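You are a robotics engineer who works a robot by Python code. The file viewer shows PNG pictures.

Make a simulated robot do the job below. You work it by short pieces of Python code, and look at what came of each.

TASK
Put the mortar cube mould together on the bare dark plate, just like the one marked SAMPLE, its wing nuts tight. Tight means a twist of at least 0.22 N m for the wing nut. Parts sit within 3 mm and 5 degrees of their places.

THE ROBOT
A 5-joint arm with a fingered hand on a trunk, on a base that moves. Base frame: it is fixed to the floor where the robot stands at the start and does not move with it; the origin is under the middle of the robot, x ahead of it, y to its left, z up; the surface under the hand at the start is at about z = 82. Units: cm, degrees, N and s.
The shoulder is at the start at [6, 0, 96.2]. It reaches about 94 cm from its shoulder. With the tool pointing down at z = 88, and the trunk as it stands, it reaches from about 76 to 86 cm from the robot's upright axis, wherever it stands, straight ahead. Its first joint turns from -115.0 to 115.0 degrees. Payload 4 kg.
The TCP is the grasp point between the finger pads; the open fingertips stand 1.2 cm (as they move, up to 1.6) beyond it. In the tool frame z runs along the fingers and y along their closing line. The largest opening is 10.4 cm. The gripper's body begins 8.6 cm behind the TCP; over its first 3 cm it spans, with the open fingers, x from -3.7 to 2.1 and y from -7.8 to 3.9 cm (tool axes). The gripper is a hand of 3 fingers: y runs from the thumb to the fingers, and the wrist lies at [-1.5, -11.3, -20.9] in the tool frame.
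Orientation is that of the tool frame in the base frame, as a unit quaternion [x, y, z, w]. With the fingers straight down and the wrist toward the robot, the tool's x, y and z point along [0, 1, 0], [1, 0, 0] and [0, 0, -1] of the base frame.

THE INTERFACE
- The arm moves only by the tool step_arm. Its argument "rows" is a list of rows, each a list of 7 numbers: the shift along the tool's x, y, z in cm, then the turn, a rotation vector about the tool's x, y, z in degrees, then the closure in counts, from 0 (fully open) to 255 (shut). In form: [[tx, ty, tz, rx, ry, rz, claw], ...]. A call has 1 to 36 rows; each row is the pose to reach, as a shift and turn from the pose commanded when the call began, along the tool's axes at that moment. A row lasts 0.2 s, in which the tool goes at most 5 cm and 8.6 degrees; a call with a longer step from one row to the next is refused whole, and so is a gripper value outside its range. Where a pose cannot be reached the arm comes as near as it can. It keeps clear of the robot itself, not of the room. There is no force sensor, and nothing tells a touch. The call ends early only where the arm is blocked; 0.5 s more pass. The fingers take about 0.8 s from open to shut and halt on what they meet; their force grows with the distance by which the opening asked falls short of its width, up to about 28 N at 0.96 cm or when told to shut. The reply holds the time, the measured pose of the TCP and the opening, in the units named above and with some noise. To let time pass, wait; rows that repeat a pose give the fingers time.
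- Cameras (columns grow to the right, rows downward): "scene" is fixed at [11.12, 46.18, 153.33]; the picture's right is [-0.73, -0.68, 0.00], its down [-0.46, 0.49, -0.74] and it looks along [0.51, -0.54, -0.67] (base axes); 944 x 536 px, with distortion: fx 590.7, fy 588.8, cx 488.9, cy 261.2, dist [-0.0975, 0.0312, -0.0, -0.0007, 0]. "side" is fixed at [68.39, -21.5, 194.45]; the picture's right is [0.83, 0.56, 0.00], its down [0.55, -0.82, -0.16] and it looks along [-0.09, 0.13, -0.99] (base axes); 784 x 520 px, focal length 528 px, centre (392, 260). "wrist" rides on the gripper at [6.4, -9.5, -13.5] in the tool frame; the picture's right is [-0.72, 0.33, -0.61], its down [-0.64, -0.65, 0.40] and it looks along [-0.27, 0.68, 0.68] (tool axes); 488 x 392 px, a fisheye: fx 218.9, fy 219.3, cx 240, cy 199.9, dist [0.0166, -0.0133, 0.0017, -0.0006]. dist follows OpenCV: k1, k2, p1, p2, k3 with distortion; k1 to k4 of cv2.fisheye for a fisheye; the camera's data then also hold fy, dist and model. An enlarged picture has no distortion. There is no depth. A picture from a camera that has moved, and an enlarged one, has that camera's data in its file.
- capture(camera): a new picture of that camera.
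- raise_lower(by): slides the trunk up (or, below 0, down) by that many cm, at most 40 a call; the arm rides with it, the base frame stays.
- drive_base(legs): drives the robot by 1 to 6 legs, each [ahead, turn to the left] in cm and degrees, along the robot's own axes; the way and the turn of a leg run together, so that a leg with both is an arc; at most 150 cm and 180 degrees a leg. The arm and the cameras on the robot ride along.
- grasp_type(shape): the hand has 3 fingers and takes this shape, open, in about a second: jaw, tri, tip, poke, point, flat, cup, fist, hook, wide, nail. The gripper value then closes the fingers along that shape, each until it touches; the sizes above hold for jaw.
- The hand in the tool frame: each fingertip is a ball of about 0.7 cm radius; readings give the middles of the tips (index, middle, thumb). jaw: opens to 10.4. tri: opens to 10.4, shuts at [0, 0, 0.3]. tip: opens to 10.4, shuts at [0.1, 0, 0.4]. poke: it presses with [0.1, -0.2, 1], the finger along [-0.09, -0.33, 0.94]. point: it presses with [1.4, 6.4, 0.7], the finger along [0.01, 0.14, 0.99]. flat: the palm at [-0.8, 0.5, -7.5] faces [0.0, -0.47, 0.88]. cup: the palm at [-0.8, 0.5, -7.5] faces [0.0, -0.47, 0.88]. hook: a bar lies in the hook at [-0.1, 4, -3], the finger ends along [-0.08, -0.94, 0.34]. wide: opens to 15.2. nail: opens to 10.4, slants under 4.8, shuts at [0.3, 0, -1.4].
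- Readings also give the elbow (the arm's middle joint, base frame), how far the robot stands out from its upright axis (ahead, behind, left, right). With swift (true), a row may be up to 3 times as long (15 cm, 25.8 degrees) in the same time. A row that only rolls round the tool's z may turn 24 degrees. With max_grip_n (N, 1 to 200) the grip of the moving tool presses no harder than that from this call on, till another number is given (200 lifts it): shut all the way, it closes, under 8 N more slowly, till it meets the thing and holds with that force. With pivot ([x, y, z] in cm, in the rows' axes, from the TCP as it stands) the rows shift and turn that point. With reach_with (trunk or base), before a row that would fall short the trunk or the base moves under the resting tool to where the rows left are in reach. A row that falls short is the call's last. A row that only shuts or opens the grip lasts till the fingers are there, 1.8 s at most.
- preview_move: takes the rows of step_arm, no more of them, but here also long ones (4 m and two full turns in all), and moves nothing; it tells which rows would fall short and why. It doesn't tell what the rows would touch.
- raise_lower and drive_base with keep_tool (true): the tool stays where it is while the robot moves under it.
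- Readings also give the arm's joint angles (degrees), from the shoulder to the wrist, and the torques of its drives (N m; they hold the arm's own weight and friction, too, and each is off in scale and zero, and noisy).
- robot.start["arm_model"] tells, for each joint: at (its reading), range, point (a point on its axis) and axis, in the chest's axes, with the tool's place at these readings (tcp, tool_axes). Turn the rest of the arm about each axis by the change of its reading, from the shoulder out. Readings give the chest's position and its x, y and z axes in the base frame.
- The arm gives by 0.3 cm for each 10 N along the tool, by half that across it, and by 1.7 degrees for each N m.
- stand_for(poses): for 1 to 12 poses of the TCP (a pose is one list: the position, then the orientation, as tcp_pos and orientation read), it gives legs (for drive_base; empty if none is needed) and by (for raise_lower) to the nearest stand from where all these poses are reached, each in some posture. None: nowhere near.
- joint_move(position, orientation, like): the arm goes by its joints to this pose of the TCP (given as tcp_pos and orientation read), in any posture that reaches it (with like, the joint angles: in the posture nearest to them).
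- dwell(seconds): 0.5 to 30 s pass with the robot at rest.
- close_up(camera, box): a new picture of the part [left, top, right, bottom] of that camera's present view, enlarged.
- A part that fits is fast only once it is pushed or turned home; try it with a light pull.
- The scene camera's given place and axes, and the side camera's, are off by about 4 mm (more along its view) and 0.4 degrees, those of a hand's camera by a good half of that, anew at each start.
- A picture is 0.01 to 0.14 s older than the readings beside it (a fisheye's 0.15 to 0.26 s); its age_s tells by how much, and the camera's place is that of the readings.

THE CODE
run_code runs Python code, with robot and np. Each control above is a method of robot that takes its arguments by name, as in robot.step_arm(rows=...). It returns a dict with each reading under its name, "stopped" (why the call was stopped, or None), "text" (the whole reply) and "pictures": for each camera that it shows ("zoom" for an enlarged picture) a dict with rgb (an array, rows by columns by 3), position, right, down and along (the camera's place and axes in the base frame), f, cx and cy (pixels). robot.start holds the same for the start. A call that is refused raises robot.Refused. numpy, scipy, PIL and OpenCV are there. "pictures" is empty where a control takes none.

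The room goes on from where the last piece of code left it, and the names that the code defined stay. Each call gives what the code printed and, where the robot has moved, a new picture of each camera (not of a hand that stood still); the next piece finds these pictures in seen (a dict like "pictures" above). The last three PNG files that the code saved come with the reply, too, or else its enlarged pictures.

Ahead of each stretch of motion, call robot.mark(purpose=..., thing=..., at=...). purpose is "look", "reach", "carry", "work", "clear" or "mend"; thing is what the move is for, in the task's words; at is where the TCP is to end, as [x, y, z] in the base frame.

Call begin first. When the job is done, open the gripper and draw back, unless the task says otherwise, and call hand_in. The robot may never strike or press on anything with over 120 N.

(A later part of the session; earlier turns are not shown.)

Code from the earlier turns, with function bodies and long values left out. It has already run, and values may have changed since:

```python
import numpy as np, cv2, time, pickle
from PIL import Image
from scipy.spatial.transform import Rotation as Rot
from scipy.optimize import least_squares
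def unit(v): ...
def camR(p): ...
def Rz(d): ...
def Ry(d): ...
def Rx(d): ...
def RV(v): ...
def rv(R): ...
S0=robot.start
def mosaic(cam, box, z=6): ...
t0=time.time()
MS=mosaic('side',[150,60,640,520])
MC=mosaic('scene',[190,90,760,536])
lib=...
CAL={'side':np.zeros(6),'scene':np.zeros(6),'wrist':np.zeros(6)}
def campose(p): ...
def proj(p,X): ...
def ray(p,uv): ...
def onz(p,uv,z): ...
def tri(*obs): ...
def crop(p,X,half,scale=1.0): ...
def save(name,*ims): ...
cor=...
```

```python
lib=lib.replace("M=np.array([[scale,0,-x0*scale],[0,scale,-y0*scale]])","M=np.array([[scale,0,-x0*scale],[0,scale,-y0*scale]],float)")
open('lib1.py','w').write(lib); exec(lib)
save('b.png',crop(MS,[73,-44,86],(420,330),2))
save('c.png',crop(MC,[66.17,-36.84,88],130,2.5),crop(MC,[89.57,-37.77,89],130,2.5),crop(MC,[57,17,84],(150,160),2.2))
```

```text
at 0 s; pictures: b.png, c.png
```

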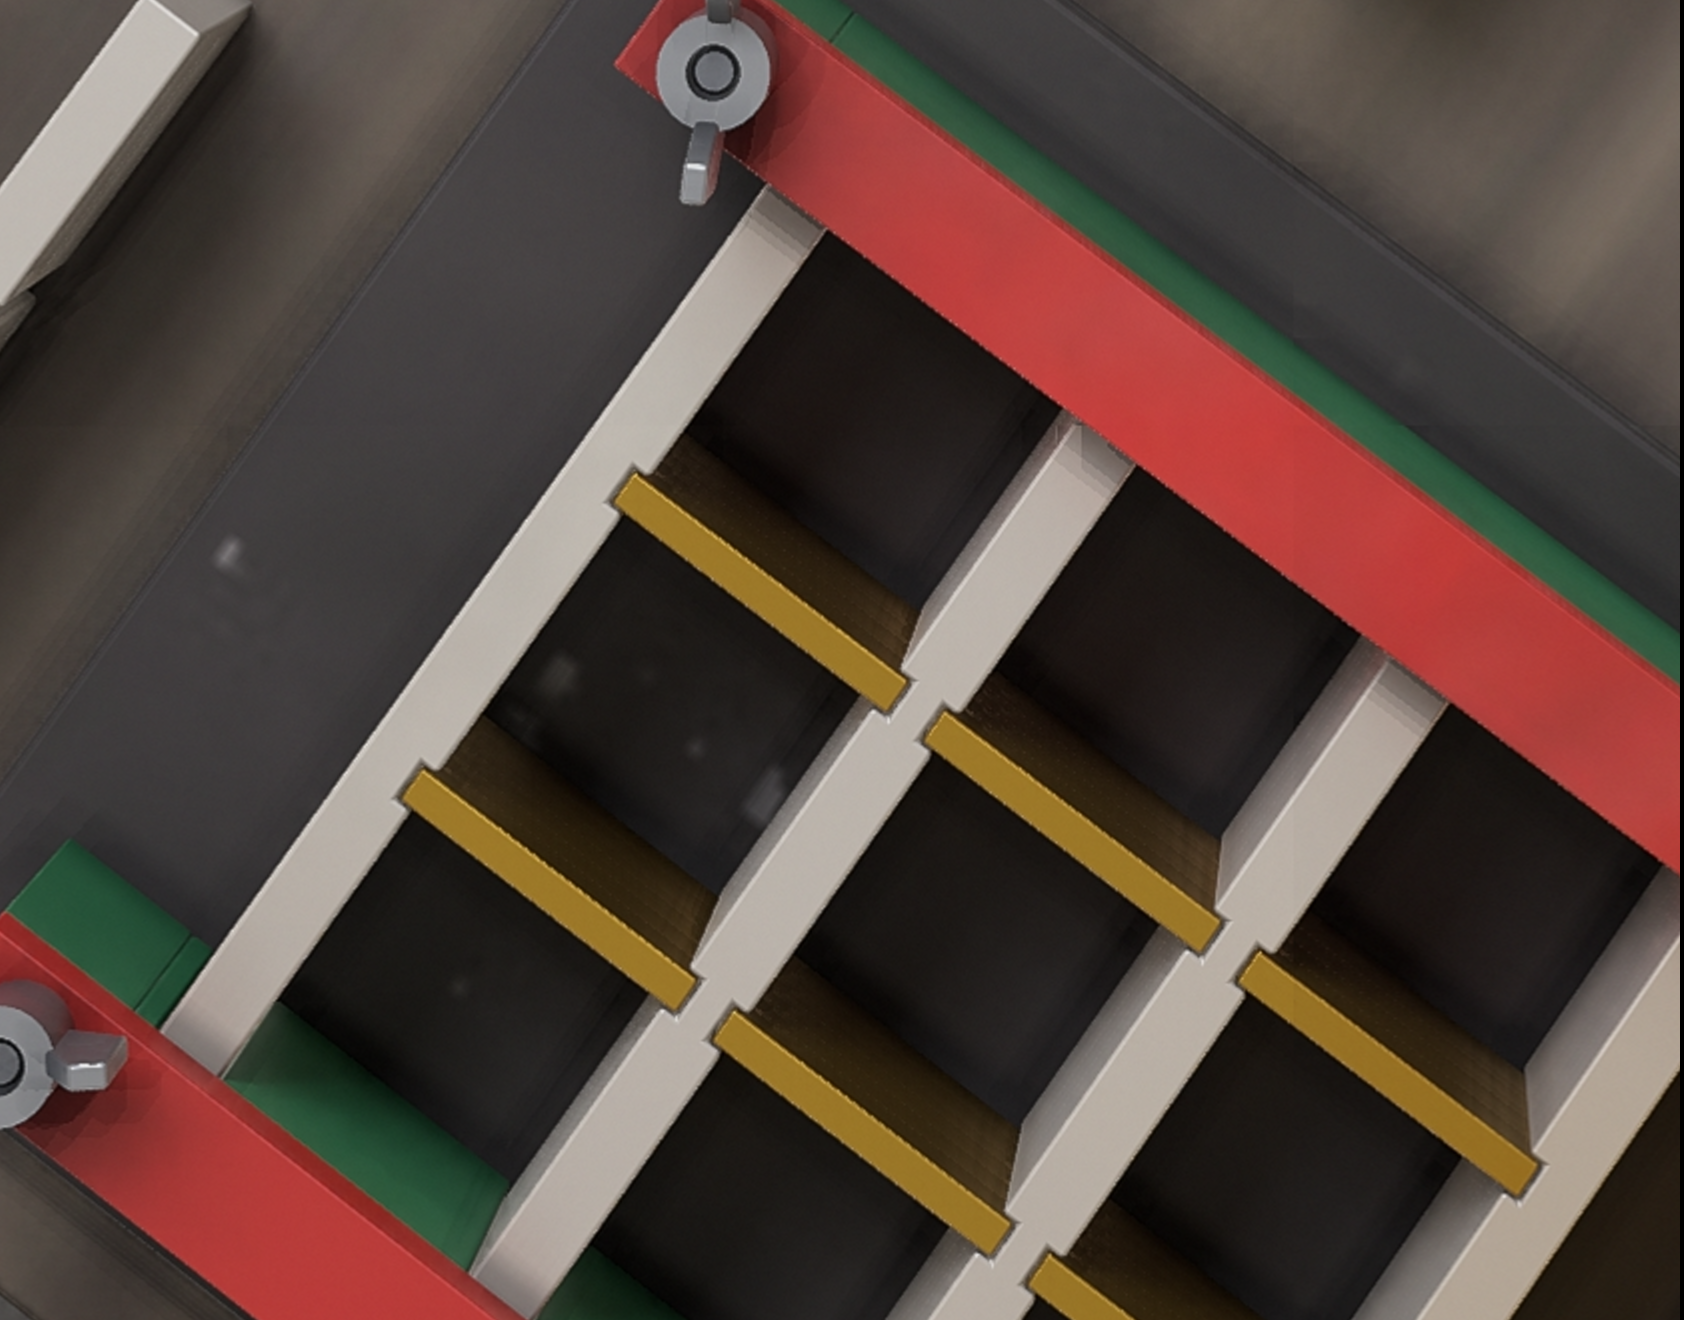

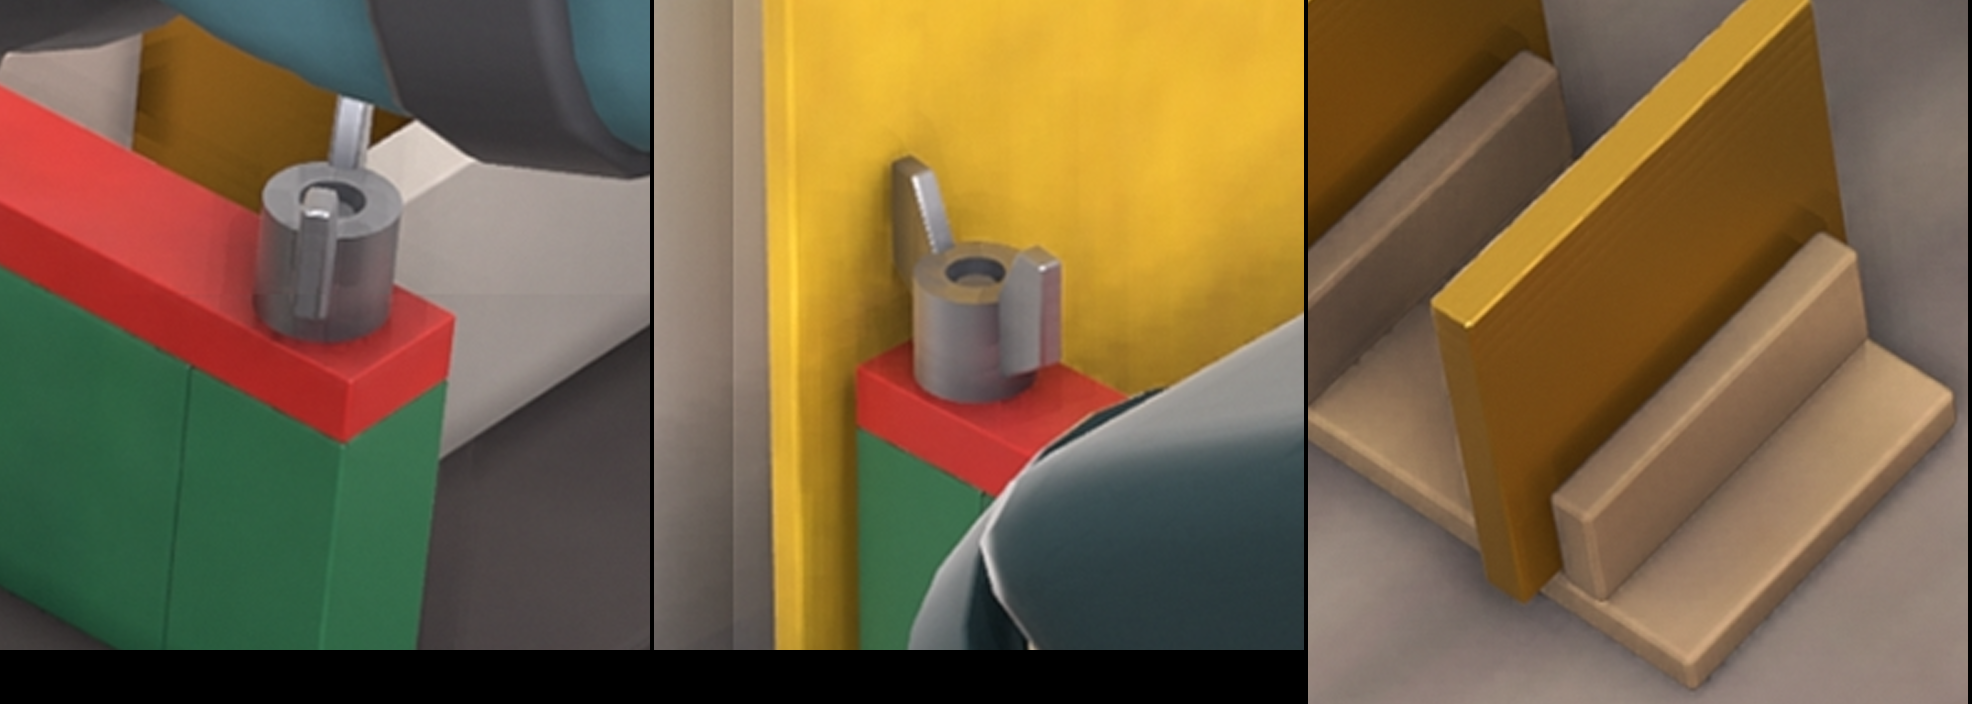

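```python
lib = r'''
from scipy.ndimage import map_coordinates, gaussian_filter
def seg(a,b,n1,n2,n,m=0.08):
    a=np.array(a,float);b=np.array(b,float); s=np.linspace(m,1-m,n)[:,None]
    return np.hstack([a+(b-a)*s,np.tile(unit(b-a),(n,1)),np.tile(n1,(n,1)),np.tile(n2,(n,1))])
def box_edges(L,W,H,nl=30,nw=4,nh=8,z0=None):
    # centred box, long axis x
    E=[];x,y,z=L/2,W/2,H/2
    for s in(-1,1):
        for t in(-1,1):
            E.append(seg([-x,s*y,t*z],[x,s*y,t*z],[0,s,0],[0,0,t],nl,0.03))
            E.append(seg([s*x,-y,t*z],[s*x,y,t*z],[s,0,0],[0,0,t],nw,0.25))
            E.append(seg([s*x,t*y,-z],[s*x,t*y,z],[s,0,0],[0,t,0],nh,0.2))
    return np.vstack(E)
def circ(c,r,nz=1,n=20,side=0):
    a=np.linspace(0,2*np.pi,n,endpoint=False); rad=np.c_[np.cos(a),np.sin(a),0*a]
    N=np.tile([0,0,nz],(n,1))
    return np.hstack([np.array(c)+r*rad,np.c_[-np.sin(a),np.cos(a),0*a],N,rad if side else N])
def xform(E,R,t):
    return np.hstack([E[:,:3]@R.T+t,E[:,3:6]@R.T,E[:,6:9]@R.T,E[:,9:12]@R.T])
def smooth(p):
    if 'sm' not in p: p['sm']=cv2.GaussianBlur(np.sqrt(p['rgb'].astype(np.float32)+8)*16,(0,0),1.0)
    return p['sm']
def measure(p,E,w,thr=2.0,mask=None):
    C,R=campose(p); v=C-E[:,:3]; v/=np.linalg.norm(v,axis=1)[:,None]
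    d1=(v*E[:,6:9]).sum(1); d2=(v*E[:,9:12]).sum(1)
    vis=(np.maximum(d1,d2)>0.05)
    u=proj(p,E[:,:3]); t=proj(p,E[:,:3]+0.05*E[:,3:6])-u; t/=np.linalg.norm(t,axis=1)[:,None]+1e-9
    n=np.c_[-t[:,1],t[:,0]]; H,W=p['rgb'].shape[:2]
    vis&=(u[:,0]>w+3)&(u[:,0]<W-w-3)&(u[:,1]>w+3)&(u[:,1]<H-w-3)
    if mask is not None: vis&=mask(p,E[:,:3])
    idx=np.where(vis)[0]
    if len(idx)==0: return idx,np.zeros((0,2)),np.zeros((0,2))
    s=np.arange(-w-1,w+1.01,0.5); im=smooth(p); prof=0
    for k in(-1.5,0,1.5):
        q=u[idx,None,:]+s[None,:,None]*n[idx,None,:]+k*t[idx,None,:]
        prof=prof+cv2.remap(im,q[...,0].astype(np.float32),q[...,1].astype(np.float32),cv2.INTER_LINEAR)/3
    g=np.linalg.norm(prof[:,2:]-prof[:,:-2],axis=2); ss=s[1:-1]
    gw=g*np.exp(-0.5*(ss/(w*0.8))**2)
    pk=np.zeros_like(g,bool); pk[:,1:-1]=(g[:,1:-1]>=g[:,:-2])&(g[:,1:-1]>=g[:,2:])
    j=np.argmax(gw*pk,1); i=np.arange(len(j)); ok=pk[i,j]&(g[i,j]>thr)
    j=np.clip(j,1,len(ss)-2); a,b,c=g[i,j-1],g[i,j],g[i,j+1]
    off=ss[j]+0.25*(a-c)/np.minimum(a-2*b+c,-1e-6)
    return idx[ok],(u[idx]+off[:,None]*n[idx])[ok],n[idx][ok]
def efit(model,x0,pics,ws=(14,8,5,3,3),prior=None,mask=None,thr=2.0,ret=False):
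    x=np.array(x0,float)
    for w in ws:
        E=model(x); Ms=[measure(p,E,max(2,w*p.get('ws',1)),thr,mask) for p in pics]
        def res(x):
            E=model(x)
            r=[((proj(p,E[i,:3])-q)*n).sum(1)*p.get('wt',1) for p,(i,q,n) in zip(pics,Ms)]
            if prior is not None: r.append(prior(x))
            return np.concatenate(r)
        s=least_squares(res,x,loss='cauchy',f_scale=max(0.7,w/4),diff_step=None,x_scale='jac',max_nfev=30); x=s.x
    r=res(x); q=(len(r),round(float(np.median(abs(r))),2),round(float(np.mean(abs(r)<1.5)),2))
    if ret:
        J=s.jac; return x,q,np.sqrt(np.diag(np.linalg.pinv(J.T@J)))
    return x,q
def draw(p,E,col=(0,255,255),allv=False):
    im=p['rgb'].copy(); C,R=campose(p); v=C-E[:,:3]
    vis=np.maximum((v*E[:,6:9]).sum(1),(v*E[:,9:12]).sum(1))>0
    if allv: vis[:]=True
    for u in proj(p,E[vis,:3]):
        if abs(u).max()<2e4: cv2.circle(im,(int(u[0]*16),int(u[1]*16)),20,col,-1,cv2.LINE_AA,4)
    d=dict(p); d['rgb']=im; d.pop('sm',None); return d
'''
open('lib2.py','w').write(lib); exec(lib)
lib1=open('lib1.py').read().replace("cy=(p['cy']-y0)*scale); return d","cy=(p['cy']-y0)*scale); d.pop('sm',None); return d"); open('lib1.py','w').write(lib1); exec(lib1)
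def h2(p,uv,z): return onz(p,np.array(uv)*2+.5,z)
zt=81.4
def init2(a,b,z):
    A=h2(MS,a,z);B=h2(MS,b,z); c=(A+B)/2; return c[0],c[1],np.degrees(np.arctan2(*(B-A)[1::-1])),np.linalg.norm(B-A)
I={'R1':init2((685,399),(871,154),82.4),'R2':init2((990,972),(1177,698),82.2),'G2':init2((877,1009),(1075,723),86.1),
'WA':init2((717,1000),(866,791),86.1),'WB':init2((251,1073),(392,847),86.1),'WC':init2((149,991),(340,807),86.1),'WD':init2((266,1237),(428,1012),86.1)}
for i,(a,b) in enumerate([((876,343),(911,278)),((933,370),(970,305)),((989,397),(1029,332)),((1048,425),(1087,359)),((1106,452),(1147,386)),((1165,479),(1206,413))]):
    I['A%d'%i]=init2(a,b,86.5)
for k,v in I.items(): print(k,np.array(v))
print(tri((MS,np.array([911,278])*2),(MC,np.array([619,849])*2)))
print(h2(MC,(826,763),86.15))
for uv,z in [((397*1,10),82),((585,130),82),((397,10),75)]: print(onz(dict(S0['pictures']['side'],cam='side'),uv,z))
print(tri((MS,np.array([1313,212])*2),(dict(S0['pictures']['scene'],cam='scene'),(175-7,412+3))))
```

```text
R1 [48.289 15.694 87.59  23.498]
R2 [88.633 -6.508 87.796 23.471]
G2 [ 82.99  -12.805  87.742  23.521]
WA [ 73.716 -21.429  87.564  17.127]
WB [ 49.921 -42.413  92.848  17.205]
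WC [ 43.277 -42.064  78.508  17.272]
WD [ 57.55  -50.041  88.334  17.475]
A0 [57.233 16.649 95.69   5.456]
A1 [61.731 17.255 94.075  5.511]
A2 [66.174 17.838 91.888  5.606]
A3 [70.67  18.426 92.563  5.62 ]
A4 [75.152 19.062 91.045  5.682]
A5 [79.608 19.693 90.743  5.67 ]
(array([57.002, 19.164, 87.057]), [np.float64(0.007444347146723797), np.float64(0.0074443471467234195)])
[54.279  8.47  86.15 ]
[26.69  43.015 82.   ]
[78.092 41.92  82.   ]
[24.094 47.031 75.   ]
(array([78.554, 42.978, 79.472]), [np.float64(0.5857793235546057), np.float64(0.5857793235546154)])
at 0 s; pictures: none, as the robot has not moved
```

```python
names=['R1','R2','G1','G2','WA','WB','WC','WD']+['A%d'%i for i in range(6)]+['PL']
P0={'R1':(48.27,15.66,87.6),'R2':(88.63,-6.5,87.8),'G1':(65.95,8.04,-2.1),'G2':(82.99,-12.8,87.7),'WA':(73.72,-21.43,87.6),'WB':(49.92,-42.41,92.8),'WC':(43.28,-42.06,78.5),'WD':(57.55,-50.04,88.3),'PL':(54.47,-14.3,-2.1)}
for i in range(6): P0['A%d'%i]=(57.25+4.475*i,16.35+0.62*i,97.8)
D0=dict(zt=81.4,RL=25.9,RW=2.3,RH=0.9,GL=25.9,GW=2.4,GH=4.8,WL=17.6,WW=1.2,AL=5.7,AW=0.6,AZ=0.6,HS=23.4,HR=0.47,PLx=29.0,PLy=25.2,PH=0.9,SY=18.6,SH=7.5)
dk=list(D0)
def parts(D,P):
    out={}
    for k,(x,y,a) in P.items():
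        if k[0]=='R': L,W,H,z=D['RL'],D['RW'],D['RH'],0
        if k[0]=='G': L,W,H,z=D['GL'],D['GW'],D['GH'],0
        if k[0]=='W': L,W,H,z=D['WL'],D['WW'],D['GH'],0
        if k[0]=='A': L,W,H,z=D['AL'],D['AW'],D['GH'],D['AZ']
        if k[0]=='P': L,W,H,z=D['PLx'],D['PLy'],D['PH'],0
        E=[box_edges(L,W,H,nl=12 if k[0]=='A' else 30,nw=30 if k=='PL' else 3,nh=6 if H>2 else 2)]
        if k[0] in'RG':
            for s in(-1,1): E.append(circ([s*D['HS']/2,0,H/2],D['HR']))
        if k=='PL':
            for s in(-1,1):
                for t in(-1,1): E.append(circ([s*D['HS']/2,t*D['SY']/2,H/2+D['SH']],0.3))
        out[k]=xform(np.vstack(E),Rz(a),[x,y,D['zt']+z+H/2])
    return out
def unpack(x):
    D=dict(zip(dk,x[12:12+len(dk)])); P={k:x[12+len(dk)+3*i:15+len(dk)+3*i] for i,k in enumerate(names)}; return D,P
def model(x):
    CAL['side']=x[:6].copy();CAL['scene']=x[6:12].copy()
    D,P=unpack(x); return np.vstack(list(parts(D,P).values()))
x0=np.r_[np.zeros(12),[D0[k] for k in dk],np.concatenate([P0[k] for k in names])]
t0=time.time()
x,q=efit(model,x0,[MS,MC],ws=(12,8,5,3),prior=lambda x:x[:12]/0.4*0.7)
print(time.time()-t0,q); E=model(x); D,P=unpack(x); print(x[:12]); print({k:round(v,3) for k,v in D.items()}); 
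for k in P: print(k,P[k])
a=draw(MS,E);b=draw(MC,E)
save('a.png',a['rgb'][200:2500,200:2500][::1,::1]); save('b.png',b['rgb'][500:2400,500:3350])
```

```text
51.41931748390198 (2963, 0.28, 0.95)
[ 1.435 -0.342 -0.296  0.02   0.34   0.071 -0.128  0.342  0.296  0.115 -0.1    0.006]
{'zt': np.float64(80.514), 'RL': np.float64(26.407), 'RW': np.float64(2.22), 'RH': np.float64(0.958), 'GL': np.float64(26.406), 'GW': np.float64(2.218), 'GH': np.float64(4.977), 'WL': np.float64(17.238), 'WW': np.float64(1.193), 'AL': np.float64(5.551), 'AW': np.float64(0.594), 'AZ': np.float64(0.604), 'HS': np.float64(23.588), 'HR': np.float64(0.461), 'PLx': np.float64(29.429), 'PLy': np.float64(25.385), 'PH': np.float64(0.989), 'SY': np.float64(18.718), 'SH': np.float64(7.692)}
R1 [48.876 15.626 87.767]
R2 [89.48  -6.761 87.781]
G1 [66.672  7.958 -2.21 ]
G2 [ 83.867 -13.076  87.862]
WA [ 74.522 -21.738  87.838]
WB [ 50.588 -42.961  93.127]
WC [ 43.912 -42.609  78.658]
WD [ 58.389 -50.655  87.629]
A0 [58.05  16.553 97.668]
A1 [62.588 17.148 97.765]
A2 [67.122 17.748 97.742]
A3 [71.656 18.347 97.679]
A4 [76.192 18.948 97.664]
A5 [80.732 19.544 97.549]
PL [ 55.135 -14.645  -2.157]
at 0 s; pictures: none, as the robot has not moved
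```

```python
X_fit=x.copy()
def pose_of(r): return np.array(r['tcp_pos'],float),Rot.from_quat(r['orientation']).as_matrix()
p0,R0=pose_of(S0)
def drawball(p,c,r=0.7,col=(255,0,255)):
    u=proj(p,c); C,R=campose(p); rr=np.linalg.norm(proj(p,c+r*R[0])-u)
    cv2.circle(p['rgb'],(int(u[0]*16),int(u[1]*16)),int(rr*16),col,1,cv2.LINE_AA,4)
def tipview(ps,r,half=200,sc=2.0):
    p,R=pose_of(r); out=[]
    for P_ in ps:
        c=crop(P_,p,half,sc)
        for t in r['fingertips']: drawball(c,p+R@np.array(t))
        out.append(c)
    return out
save('a.png',*tipview([MS,MC],S0,(290,260),1.6))
CAL['side']=np.zeros(6);CAL['scene']=np.zeros(6)
save('b.png',*tipview([MS,MC],S0,(290,260),1.6))
r=robot.close_up(camera='wrist',box=[150,130,400,340]); print({a:b for a,b in r['pictures']['zoom'].items() if a!='rgb'})
Image.fromarray(r['pictures']['zoom']['rgb']).save('c.png')
```

```text
{'position': array([ 46.86,   7.8 , 115.28]), 'right': array([ 0.326, -0.718,  0.615]), 'down': array([-0.652, -0.641, -0.404]), 'along': array([ 0.684, -0.27 , -0.677]), 'f': 305.1, 'cx': 155.4, 'cy': 160.4, 'age_s': 0.218}
at 0 s; pictures: a.png, b.png, c.png
```

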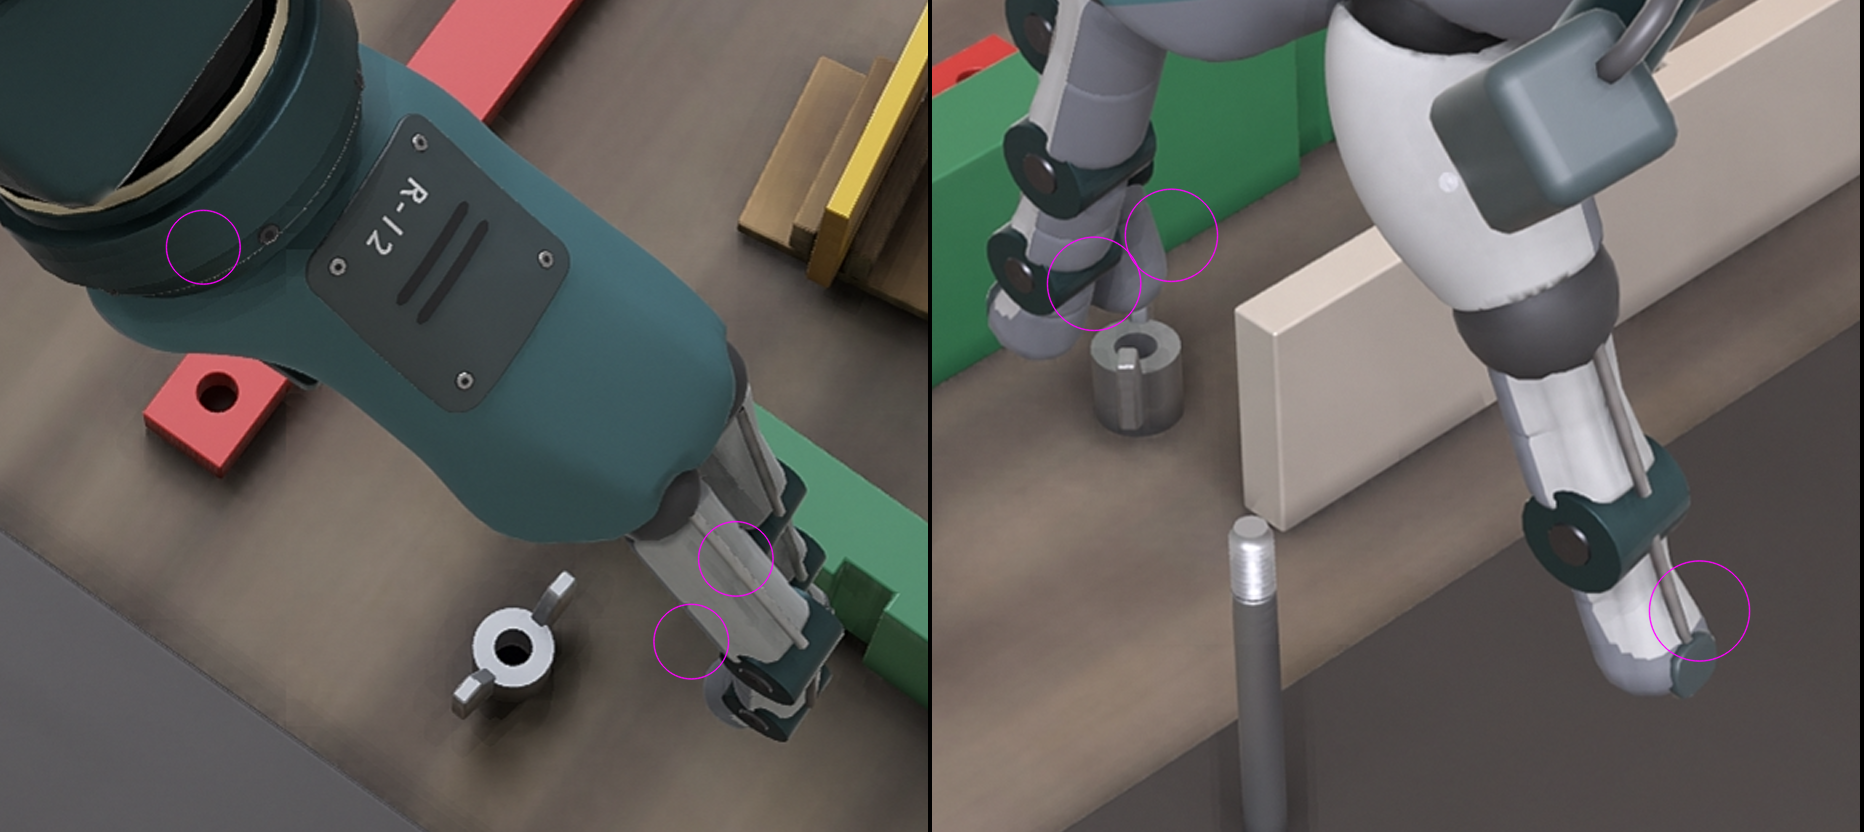

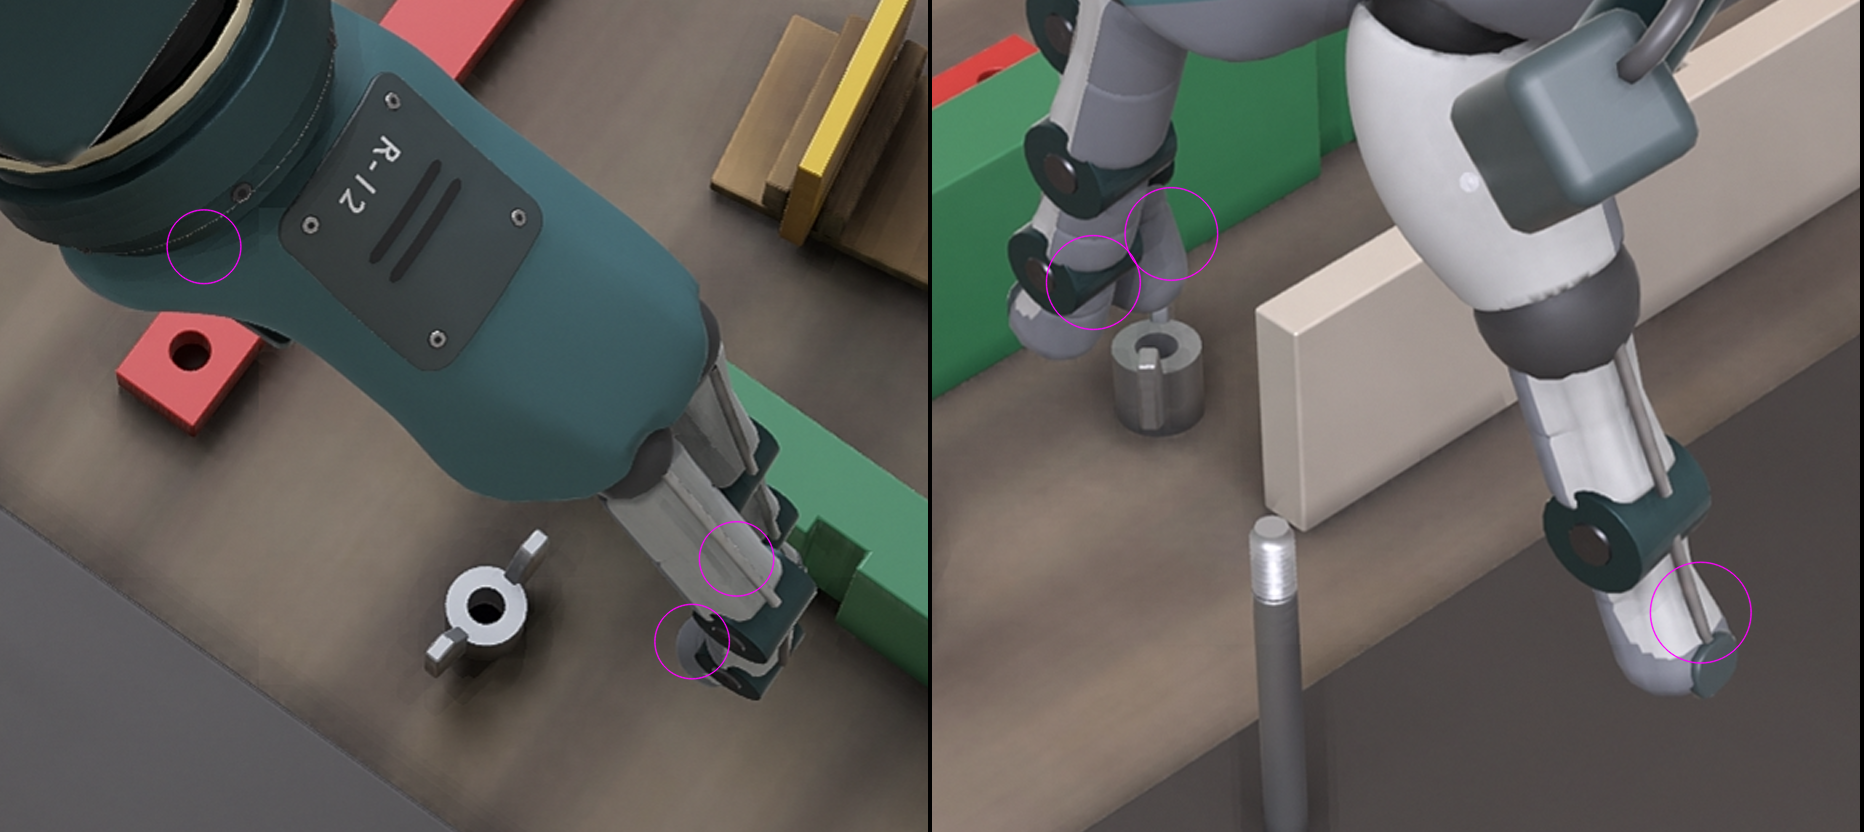

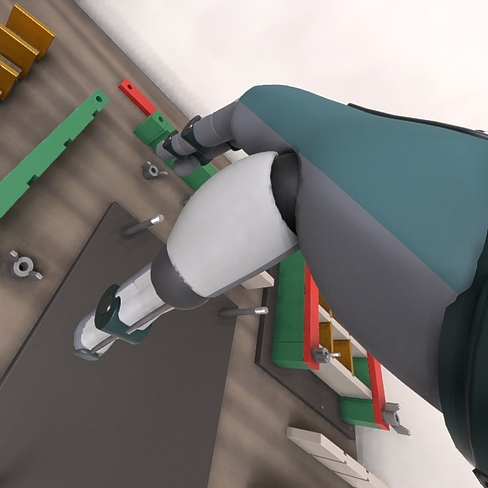

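```python
CAL['side']=np.zeros(6);CAL['scene']=np.zeros(6)
cs=crop(MS,p0,(290,260),1.6); cc=crop(MC,p0,(290,260),1.6)
tips0=[p0+R0@np.array(t) for t in S0['fingertips']]
obs=[(cs,(713,649),tips0[1]),(cc,(1058-932,312),tips0[0]),(cc,(1141-932,267),tips0[1]),(cc,(1667-932,645),tips0[2])]
NOM={k:(np.array(S0['pictures'][k]['position']),camR(S0['pictures'][k])) for k in('side','scene')}
FIT={'side':X_fit[:6],'scene':X_fit[6:12]}
c0=np.array([55,-10,82.])
def gauge(g,X): return c0+g[:3]+g[4]*(np.asarray(X)-c0)@Rz(g[3]).T
def setg(g):
    for k in FIT:
        CAL[k]=np.r_[gauge(g,NOM[k][0]+FIT[k][:3])-NOM[k][0], rv(Rz(g[3])@RV(FIT[k][3:]))]
def res(g,ws=0):
    setg(g); r=[CAL['side']/[.3,.3,.6,.3,.3,.3],CAL['scene']/[.4,.4,.4,.3,.3,.3],[(g[4]-0.992)*ws]]
    for p,uv,X in obs: r.append((proj(p,X)-uv)/6)
    return np.concatenate(r)
for ws in(0,1000):
    s=least_squares(res,[0,0,0,0,1],args=(ws,)); g=s.x; res(g); print(g,CAL,s.fun, gauge(g,[55,-14,80.514]))
Df,Pf=unpack(X_fit)
D={k:float(v*g[4]) for k,v in Df.items()}; D['zt']=float(gauge(g,[55,-14,Df['zt']])[2])
P={k:np.r_[gauge(g,[v[0],v[1],80.5])[:2],v[2]+g[3]] for k,v in Pf.items()}
print({k:round(v,3) for k,v in D.items()}); 
for k in P: print(k,P[k])
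def zoom(cam,box,r=None):
    z=dict(robot.close_up(camera=cam,box=[float(b) for b in box])['pictures']['zoom']); z['cam']=cam
    if cam=='wrist': z['Rt']=pose_of(r)[1]
    return z
E=np.vstack(list(parts(D,P).values()))
w1=zoom('wrist',[170,130,330,310],S0); w2=zoom('wrist',[60,90,240,290],S0); w3=zoom('wrist',[120,260,260,392],S0)
ws_=[draw(w,E) for w in(w1,w2,w3)]
for w in ws_:
    for t in tips0: drawball(w,t)
save('a.png',*[cv2.resize(w['rgb'],None,fx=1.5,fy=1.5) for w in ws_])
```

```text
[-1.091  0.188  1.528 -0.178  0.982] {'side': array([ 0.043,  0.013, -0.773,  0.02 ,  0.34 , -0.107]), 'scene': array([-0.259, -0.346,  0.543,  0.115, -0.1  , -0.173]), 'wrist': array([0., 0., 0., 0., 0., 0.])} [ 0.142  0.042 -1.289  0.068  1.134 -0.358 -0.648 -0.866  1.359  0.382 -0.335 -0.576 -0.     0.122 -0.122  0.642  0.418 -0.209 -0.271 -0.116 -0.286] [ 53.897 -13.74   82.069]
[-1.112  0.069  1.321 -0.192  0.991] {'side': array([ 0.153, -0.218,  0.041,  0.021,  0.34 , -0.121]), 'scene': array([-0.666,  0.062,  0.989,  0.115, -0.101, -0.187]), 'wrist': array([0., 0., 0., 0., 0., 0.])} [ 0.511 -0.727  0.069  0.068  1.133 -0.405 -1.665  0.154  2.472  0.382 -0.335 -0.622 -0.769 -0.158 -0.689  0.964  0.4   -0.003 -0.222 -0.664 -0.819] [ 53.875 -13.895  81.848]
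{'zt': 81.848, 'RL': 26.175, 'RW': 2.2, 'RH': 0.95, 'GL': 26.175, 'GW': 2.198, 'GH': 4.934, 'WL': 17.087, 'WW': 1.182, 'AL': 5.502, 'AW': 0.589, 'AZ': 0.599, 'HS': 23.381, 'HR': 0.457, 'PLx': 29.17, 'PLy': 25.163, 'PH': 0.98, 'SY': 18.553, 'SH': 7.625}
R1 [47.903 15.491 87.575]
R2 [88.076 -6.835 87.589]
G1 [65.518  7.831 -2.402]
G2 [ 82.491 -13.075  87.67 ]
WA [ 73.2   -21.63   87.646]
WB [ 49.405 -42.587  92.935]
WC [ 42.789 -42.217  78.466]
WD [ 57.112 -50.24   87.437]
A0 [56.999 16.379 97.476]
A1 [61.499 16.954 97.573]
A2 [65.996 17.533 97.549]
A3 [70.492 18.113 97.487]
A4 [74.99  18.693 97.471]
A5 [79.493 19.269 97.357]
PL [ 54.007 -14.536  -2.349]
at 0 s; pictures: none, as the robot has not moved
```

```python
def save(name,*ims):
    ims=[i['rgb'] if isinstance(i,dict) else i for i in ims]
    H=max(i.shape[0] for i in ims)
    im=np.hstack([np.pad(i,((0,H-i.shape[0]),(0,4),(0,0))) for i in ims])
    s=min(1,1900/max(im.shape[:2]))
    if s<1: im=cv2.resize(im,None,fx=s,fy=s,interpolation=cv2.INTER_AREA)
    Image.fromarray(im).save(name)
save('a.png',*[cv2.resize(w['rgb'],None,fx=1.5,fy=1.5) for w in ws_])
save('b.png',draw(MC,E)['rgb'][500:2400,500:3350])
```

```text
at 0 s; pictures: a.png, b.png
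```

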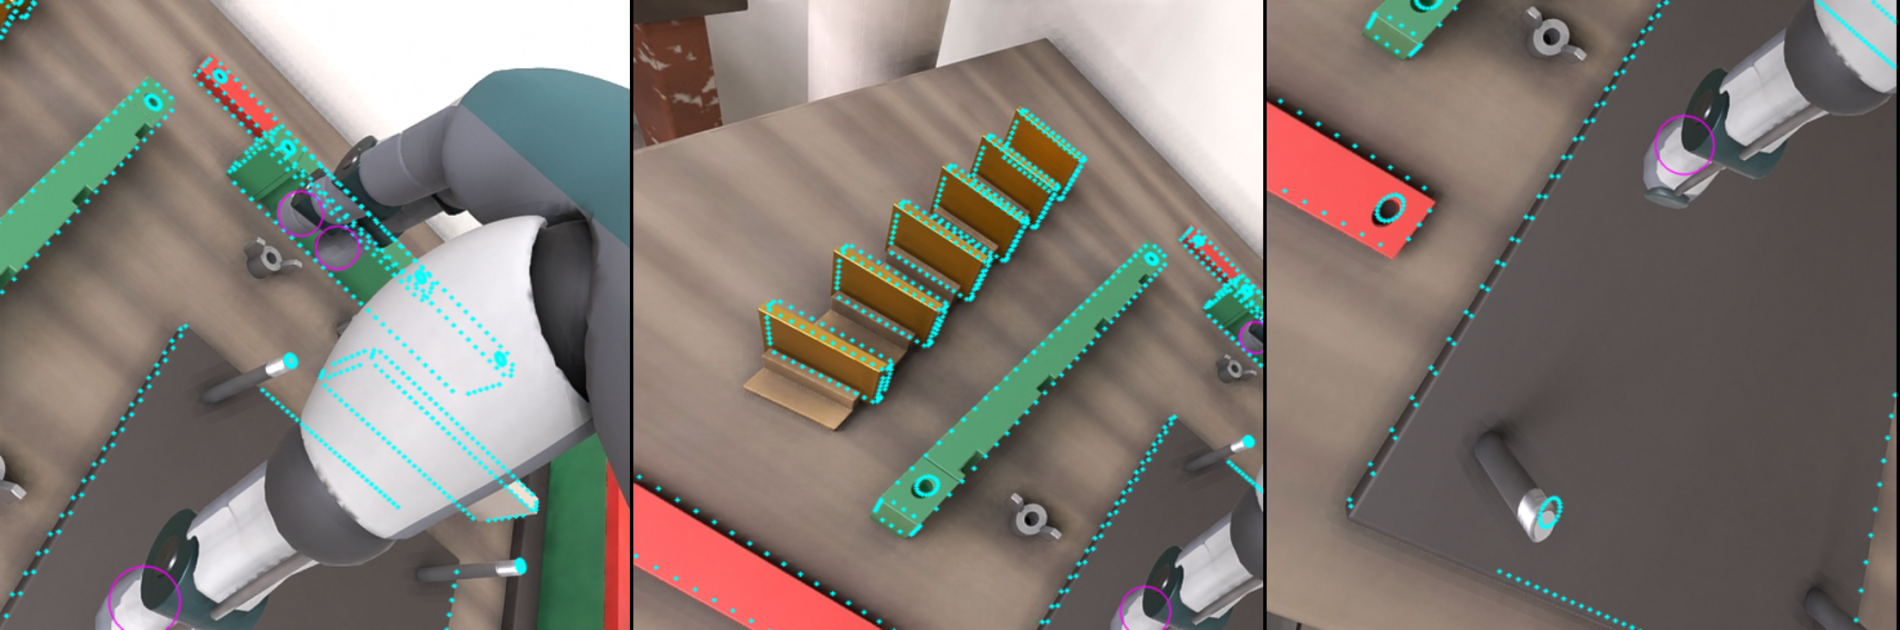

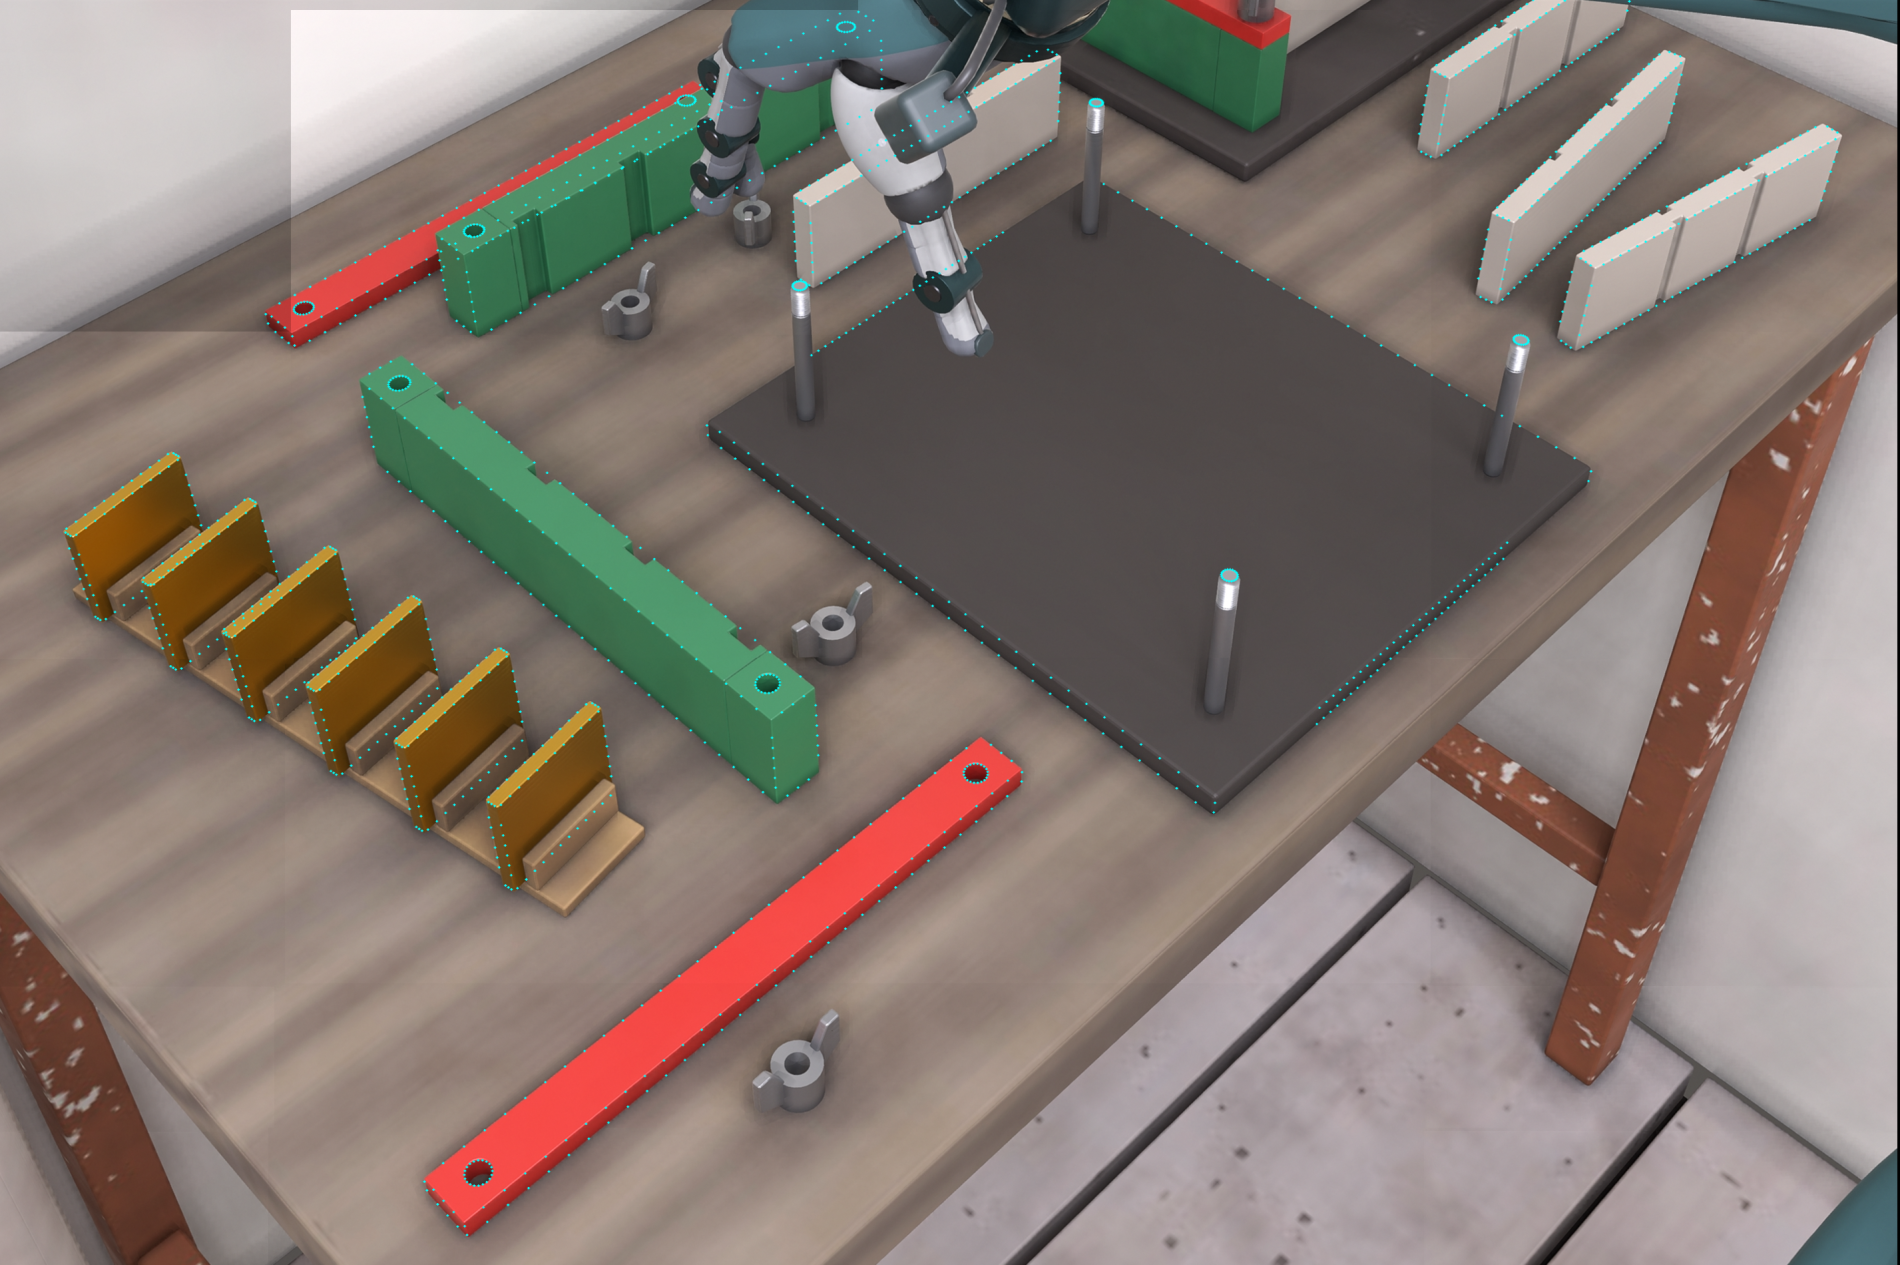

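```python
lib = r'''
AM=robot.start['arm_model']; JI=[0,1,3,5,6]
Q0=np.array(AM['at'])[JI]; AX=np.array([unit(AM['axis'][i]) for i in JI]); PT=np.array(AM['point'])[JI]; QR=np.array(AM['range'])[JI]
_u,_s,_v=np.linalg.svd(np.array(AM['tool_axes']).T); RT0=_u@_v; PT0=np.array(AM['tcp'])
AR=RT0.T@AX[4]          # roll axis in tool frame
WR=RT0.T@(PT[3]-PT0)    # wrist in tool frame
def rod(a,d):
    t=np.radians(d); K=np.array([[0,-a[2],a[1]],[a[2],0,-a[0]],[-a[1],a[0],0]]); return np.eye(3)+np.sin(t)*K+(1-np.cos(t))*K@K
def fk(q,B,full=False):
    # B=(x,y,z,heading) of chest
    R=Rz(B[3]); t=np.array(B[:3],float); J=[]
    for i in range(5):
        J.append((t+R@PT[i],R@AX[i])); Ri=rod(AX[i],q[i]-Q0[i]); t=t+R@(PT[i]-Ri@PT[i]); R=R@Ri
    if full: return t+R@PT0,R@RT0,J
    return t+R@PT0,R@RT0
def chest(r):
    a=r['chest axes'][0]; return np.r_[r['chest position'],np.degrees(np.arctan2(a[1],a[0]))]
def qof(r): return np.array(r['joint angles'])[JI]
def shoulder(B): return np.array(B[:3])+Rz(B[3])@PT[1]
def Rhpr(h,p,r):
    # h heading of the arm plane, p lean of the roll axis from straight down (outward +), r roll joint
    q=Q0.copy(); q[0]=0; q[4]=r; q[3]=Q0[3]+(np.degrees(np.arctan2(AX[4][0],-AX[4][2]))-p)
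    return fk(q,[0,0,0,h])[1]
def hpr(R,href=None):
    a=R@AR; h=np.degrees(np.arctan2(a[1],a[0])); p=np.degrees(np.arccos(-a[2]))
    if href is not None:
        h=href; p=np.degrees(np.arctan2(a@Rz(h)[:,0],-a[2]))
    r=rv(Rhpr(h,p,0).T@R)@AR
    return h,p,r
def head(pos,R,B):
    w=pos+R@WR-shoulder(B); return np.degrees(np.arctan2(w[1],w[0]))
def pose_pr(pos,p,r,B,off=np.zeros(3)):
    # tool point 'off' at pos, with lean p and roll r; returns TCP pose
    pos=np.array(pos,float); s=shoulder(B); R0=Rhpr(0,p,r); lat=(R0@(off-WR))[1]
    d=pos-s; h=np.degrees(np.arctan2(d[1],d[0])-np.arcsin(lat/np.hypot(d[0],d[1])))
    R=Rz(h)@R0; return pos-R@off,R
L1=np.linalg.norm(PT[2]-PT[1]); L2=np.linalg.norm(PT[3]-PT[2])
_a1=np.degrees(np.arctan2(*(PT[2]-PT[1])[[0,2]])); _a2=np.degrees(np.arctan2(*(PT[3]-PT[2])[[0,2]])); _a3=np.degrees(np.arctan2(AX[4][0],AX[4][2]))
def ikq(pos,R,B):
    h=head(pos,R,B); _,p,r=hpr(R,h); w=pos+R@WR-shoulder(B); x=np.hypot(w[0],w[1]); z=w[2]; d=np.hypot(x,z)
    if d>L1+L2: return np.full(5,np.nan)
    b=np.degrees(np.arctan2(x,z)); a1=b-np.degrees(np.arccos((L1*L1+d*d-L2*L2)/(2*L1*d))); a2=b+np.degrees(np.arccos((L2*L2+d*d-L1*L1)/(2*L2*d)))
    q2=Q0[1]+a1-_a1; q3=Q0[2]+(a2-_a2)-(a1-_a1); q4=Q0[3]+(180-p-_a3)-(a2-_a2)
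    return np.array([-((h-B[3]+180)%360-180),q2,q3,q4,r])
def margin(q): return np.nan_to_num(np.minimum(q-QR[:,0],QR[:,1]-q).min(),nan=-99)
def row(c,t,g): return [float(v) for v in np.r_[c[1].T@(t[0]-c[0]),rv(c[1].T@t[1]),g]]
'''
open('lib3.py','w').write(lib); exec(lib)
B=chest(S0); print(B,AR,WR,L1,L2,fk(qof(S0),B),ikq(p0,R0,B),hpr(R0))
for args in [([70,-10,100],40,-20),([55,-14,95],58,55),([55,-14,95],-40,160)]:
    t=pose_pr(*args,B); print(ikq(*t,B),t[1][:,1],t[1][:,2]); print(robot.preview_move(rows=[row((p0,R0),t,0)]))
t=(np.array([55,-14,95.]),R0); print(robot.preview_move(rows=[row((p0,R0),t,0)]))
print(robot.stand_for(poses=[[54,-14,95]+list(Rot.from_matrix(Rhpr(-42,60,55)).as_quat())]))
r=robot.capture(camera='side'); print({k:v for k,v in r.items() if k!='pictures'})
```

```text
[-0.03 -0.11 96.15  0.  ] [0.    0.602 0.799] [ -1.505 -11.347 -20.929] 34.14193609038597 35.6587002006523 (array([ 56.393,   1.207, 101.899]), array([[ 0.002,  1.   ,  0.   ],
       [ 1.   , -0.002, -0.001],
       [-0.001,  0.   , -1.   ]])) [ -0.126   0.711 106.98   35.316   0.133] (np.float64(-0.3771692143822853), np.float64(36.99991648033065), np.float64(-0.2693332267823237))
[  8.955  24.158  80.074  35.773 -20.   ] [0.993 0.12  0.021] [ 0.047 -0.216 -0.975]
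{'stopped': None, 'text': 'every row is in reach\nfingertips at the last pose, as now bent (base frame): [[75.7, -8.8, 99.7], [76.0, -10.4, 100.0], [64.2, -10.8, 99.7]]', 'every row is in reach': '', 'fingertips at the last pose, as now bent (base frame)': [[75.7, -8.8, 99.7], [76.0, -10.4, 100.0], [64.2, -10.8, 99.7]], 'pictures': {}}
[ 20.036  -0.889 135.005 -12.111  55.   ] [ 0.483 -0.873  0.07 ] [ 0.633  0.294 -0.716]
{'stopped': None, 'text': "would fall short: row 1 (row 1: the arm can't take that pose from this posture; short by 14.0 cm and 60.0 degrees; another posture of the arm reaches the last pose; with reach_with the robot looks for a place from which the rows are in reach)\nfingertips at the last pose, as now bent (base frame): [[58.4, -18.7, 95.6], [57.5, -19.5, 94.4], [52.3, -8.8, 94.5]]", 'would fall short': "row 1 (row 1: the arm can't take that pose from this posture; short by 14.0 cm and 60.0 degrees; another posture of the arm reaches the last pose; with reach_with the robot looks for a place from which the rows are in reach)", 'fingertips at the last pose, as now bent (base frame)': [[58.4, -18.7, 95.6], [57.5, -19.5, 94.4], [52.3, -8.8, 94.5]], 'pictures': {}}
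[ 15.58   47.382  50.063 122.56  160.   ] [-1.    -0.005  0.021] [-0.022  0.22  -0.975]
{'stopped': None, 'text': "would fall short: row 1 (row 1: the arm can't take that pose from this posture; short by 16.4 cm and 178.0 degrees; the last pose is in reach with the trunk moved by 5.0 cm; with reach_with the robot looks for a place from which the rows are in reach)\nfingertips at the last pose, as now bent (base frame): [[49.2, -14.6, 94.7], [49.1, -12.9, 95.0], [60.9, -13.9, 94.7]]", 'would fall short': "row 1 (row 1: the arm can't take that pose from this posture; short by 16.4 cm and 178.0 degrees; the last pose is in reach with the trunk moved by 5.0 cm; with reach_with the robot looks for a place from which the rows are in reach)", 'fingertips at the last pose, as now bent (base frame)': [[49.2, -14.6, 94.7], [49.1, -12.9, 95.0], [60.9, -13.9, 94.7]], 'pictures': {}}
{'stopped': None, 'text': "would fall short: row 1 (row 1: the arm can't take that pose from this posture; short by 14.9 cm and 1.0 degrees; no clear posture reaches the last pose from here; it does with the tool turned by [-21.0, -21.0, 0.0] degrees about the base axes; with reach_with the robot looks for a place from which the rows are in reach)\nfingertips at the last pose, as now bent (base frame): [[60.8, -13.4, 94.7], [60.9, -15.1, 94.6], [49.1, -14.0, 94.8]]", 'would fall short': "row 1 (row 1: the arm can't take that pose from this posture; short by 14.9 cm and 1.0 degrees; no clear posture reaches the last pose from here; it does with the tool turned by [-21.0, -21.0, 0.0] degrees about the base axes; with reach_with the robot looks for a place from which the rows are in reach)", 'fingertips at the last pose, as now bent (base frame)': [[60.8, -13.4, 94.7], [60.9, -15.1, 94.6], [49.1, -14.0, 94.8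]], 'pictures': {}}
{'stopped': None, 'text': 'legs: [[0.0, -76.0], [-30.92, 0.0], [0.0, 76.0]]\nby: 0.0', 'legs': [[0.0, -76.0], [-30.92, 0.0], [0.0, 76.0]], 'by': 0.0, 'pictures': {}}
{'stopped': None, 'text': 'taken', 'taken': ''}
at 0 s; pictures: scene, wrist, side
```

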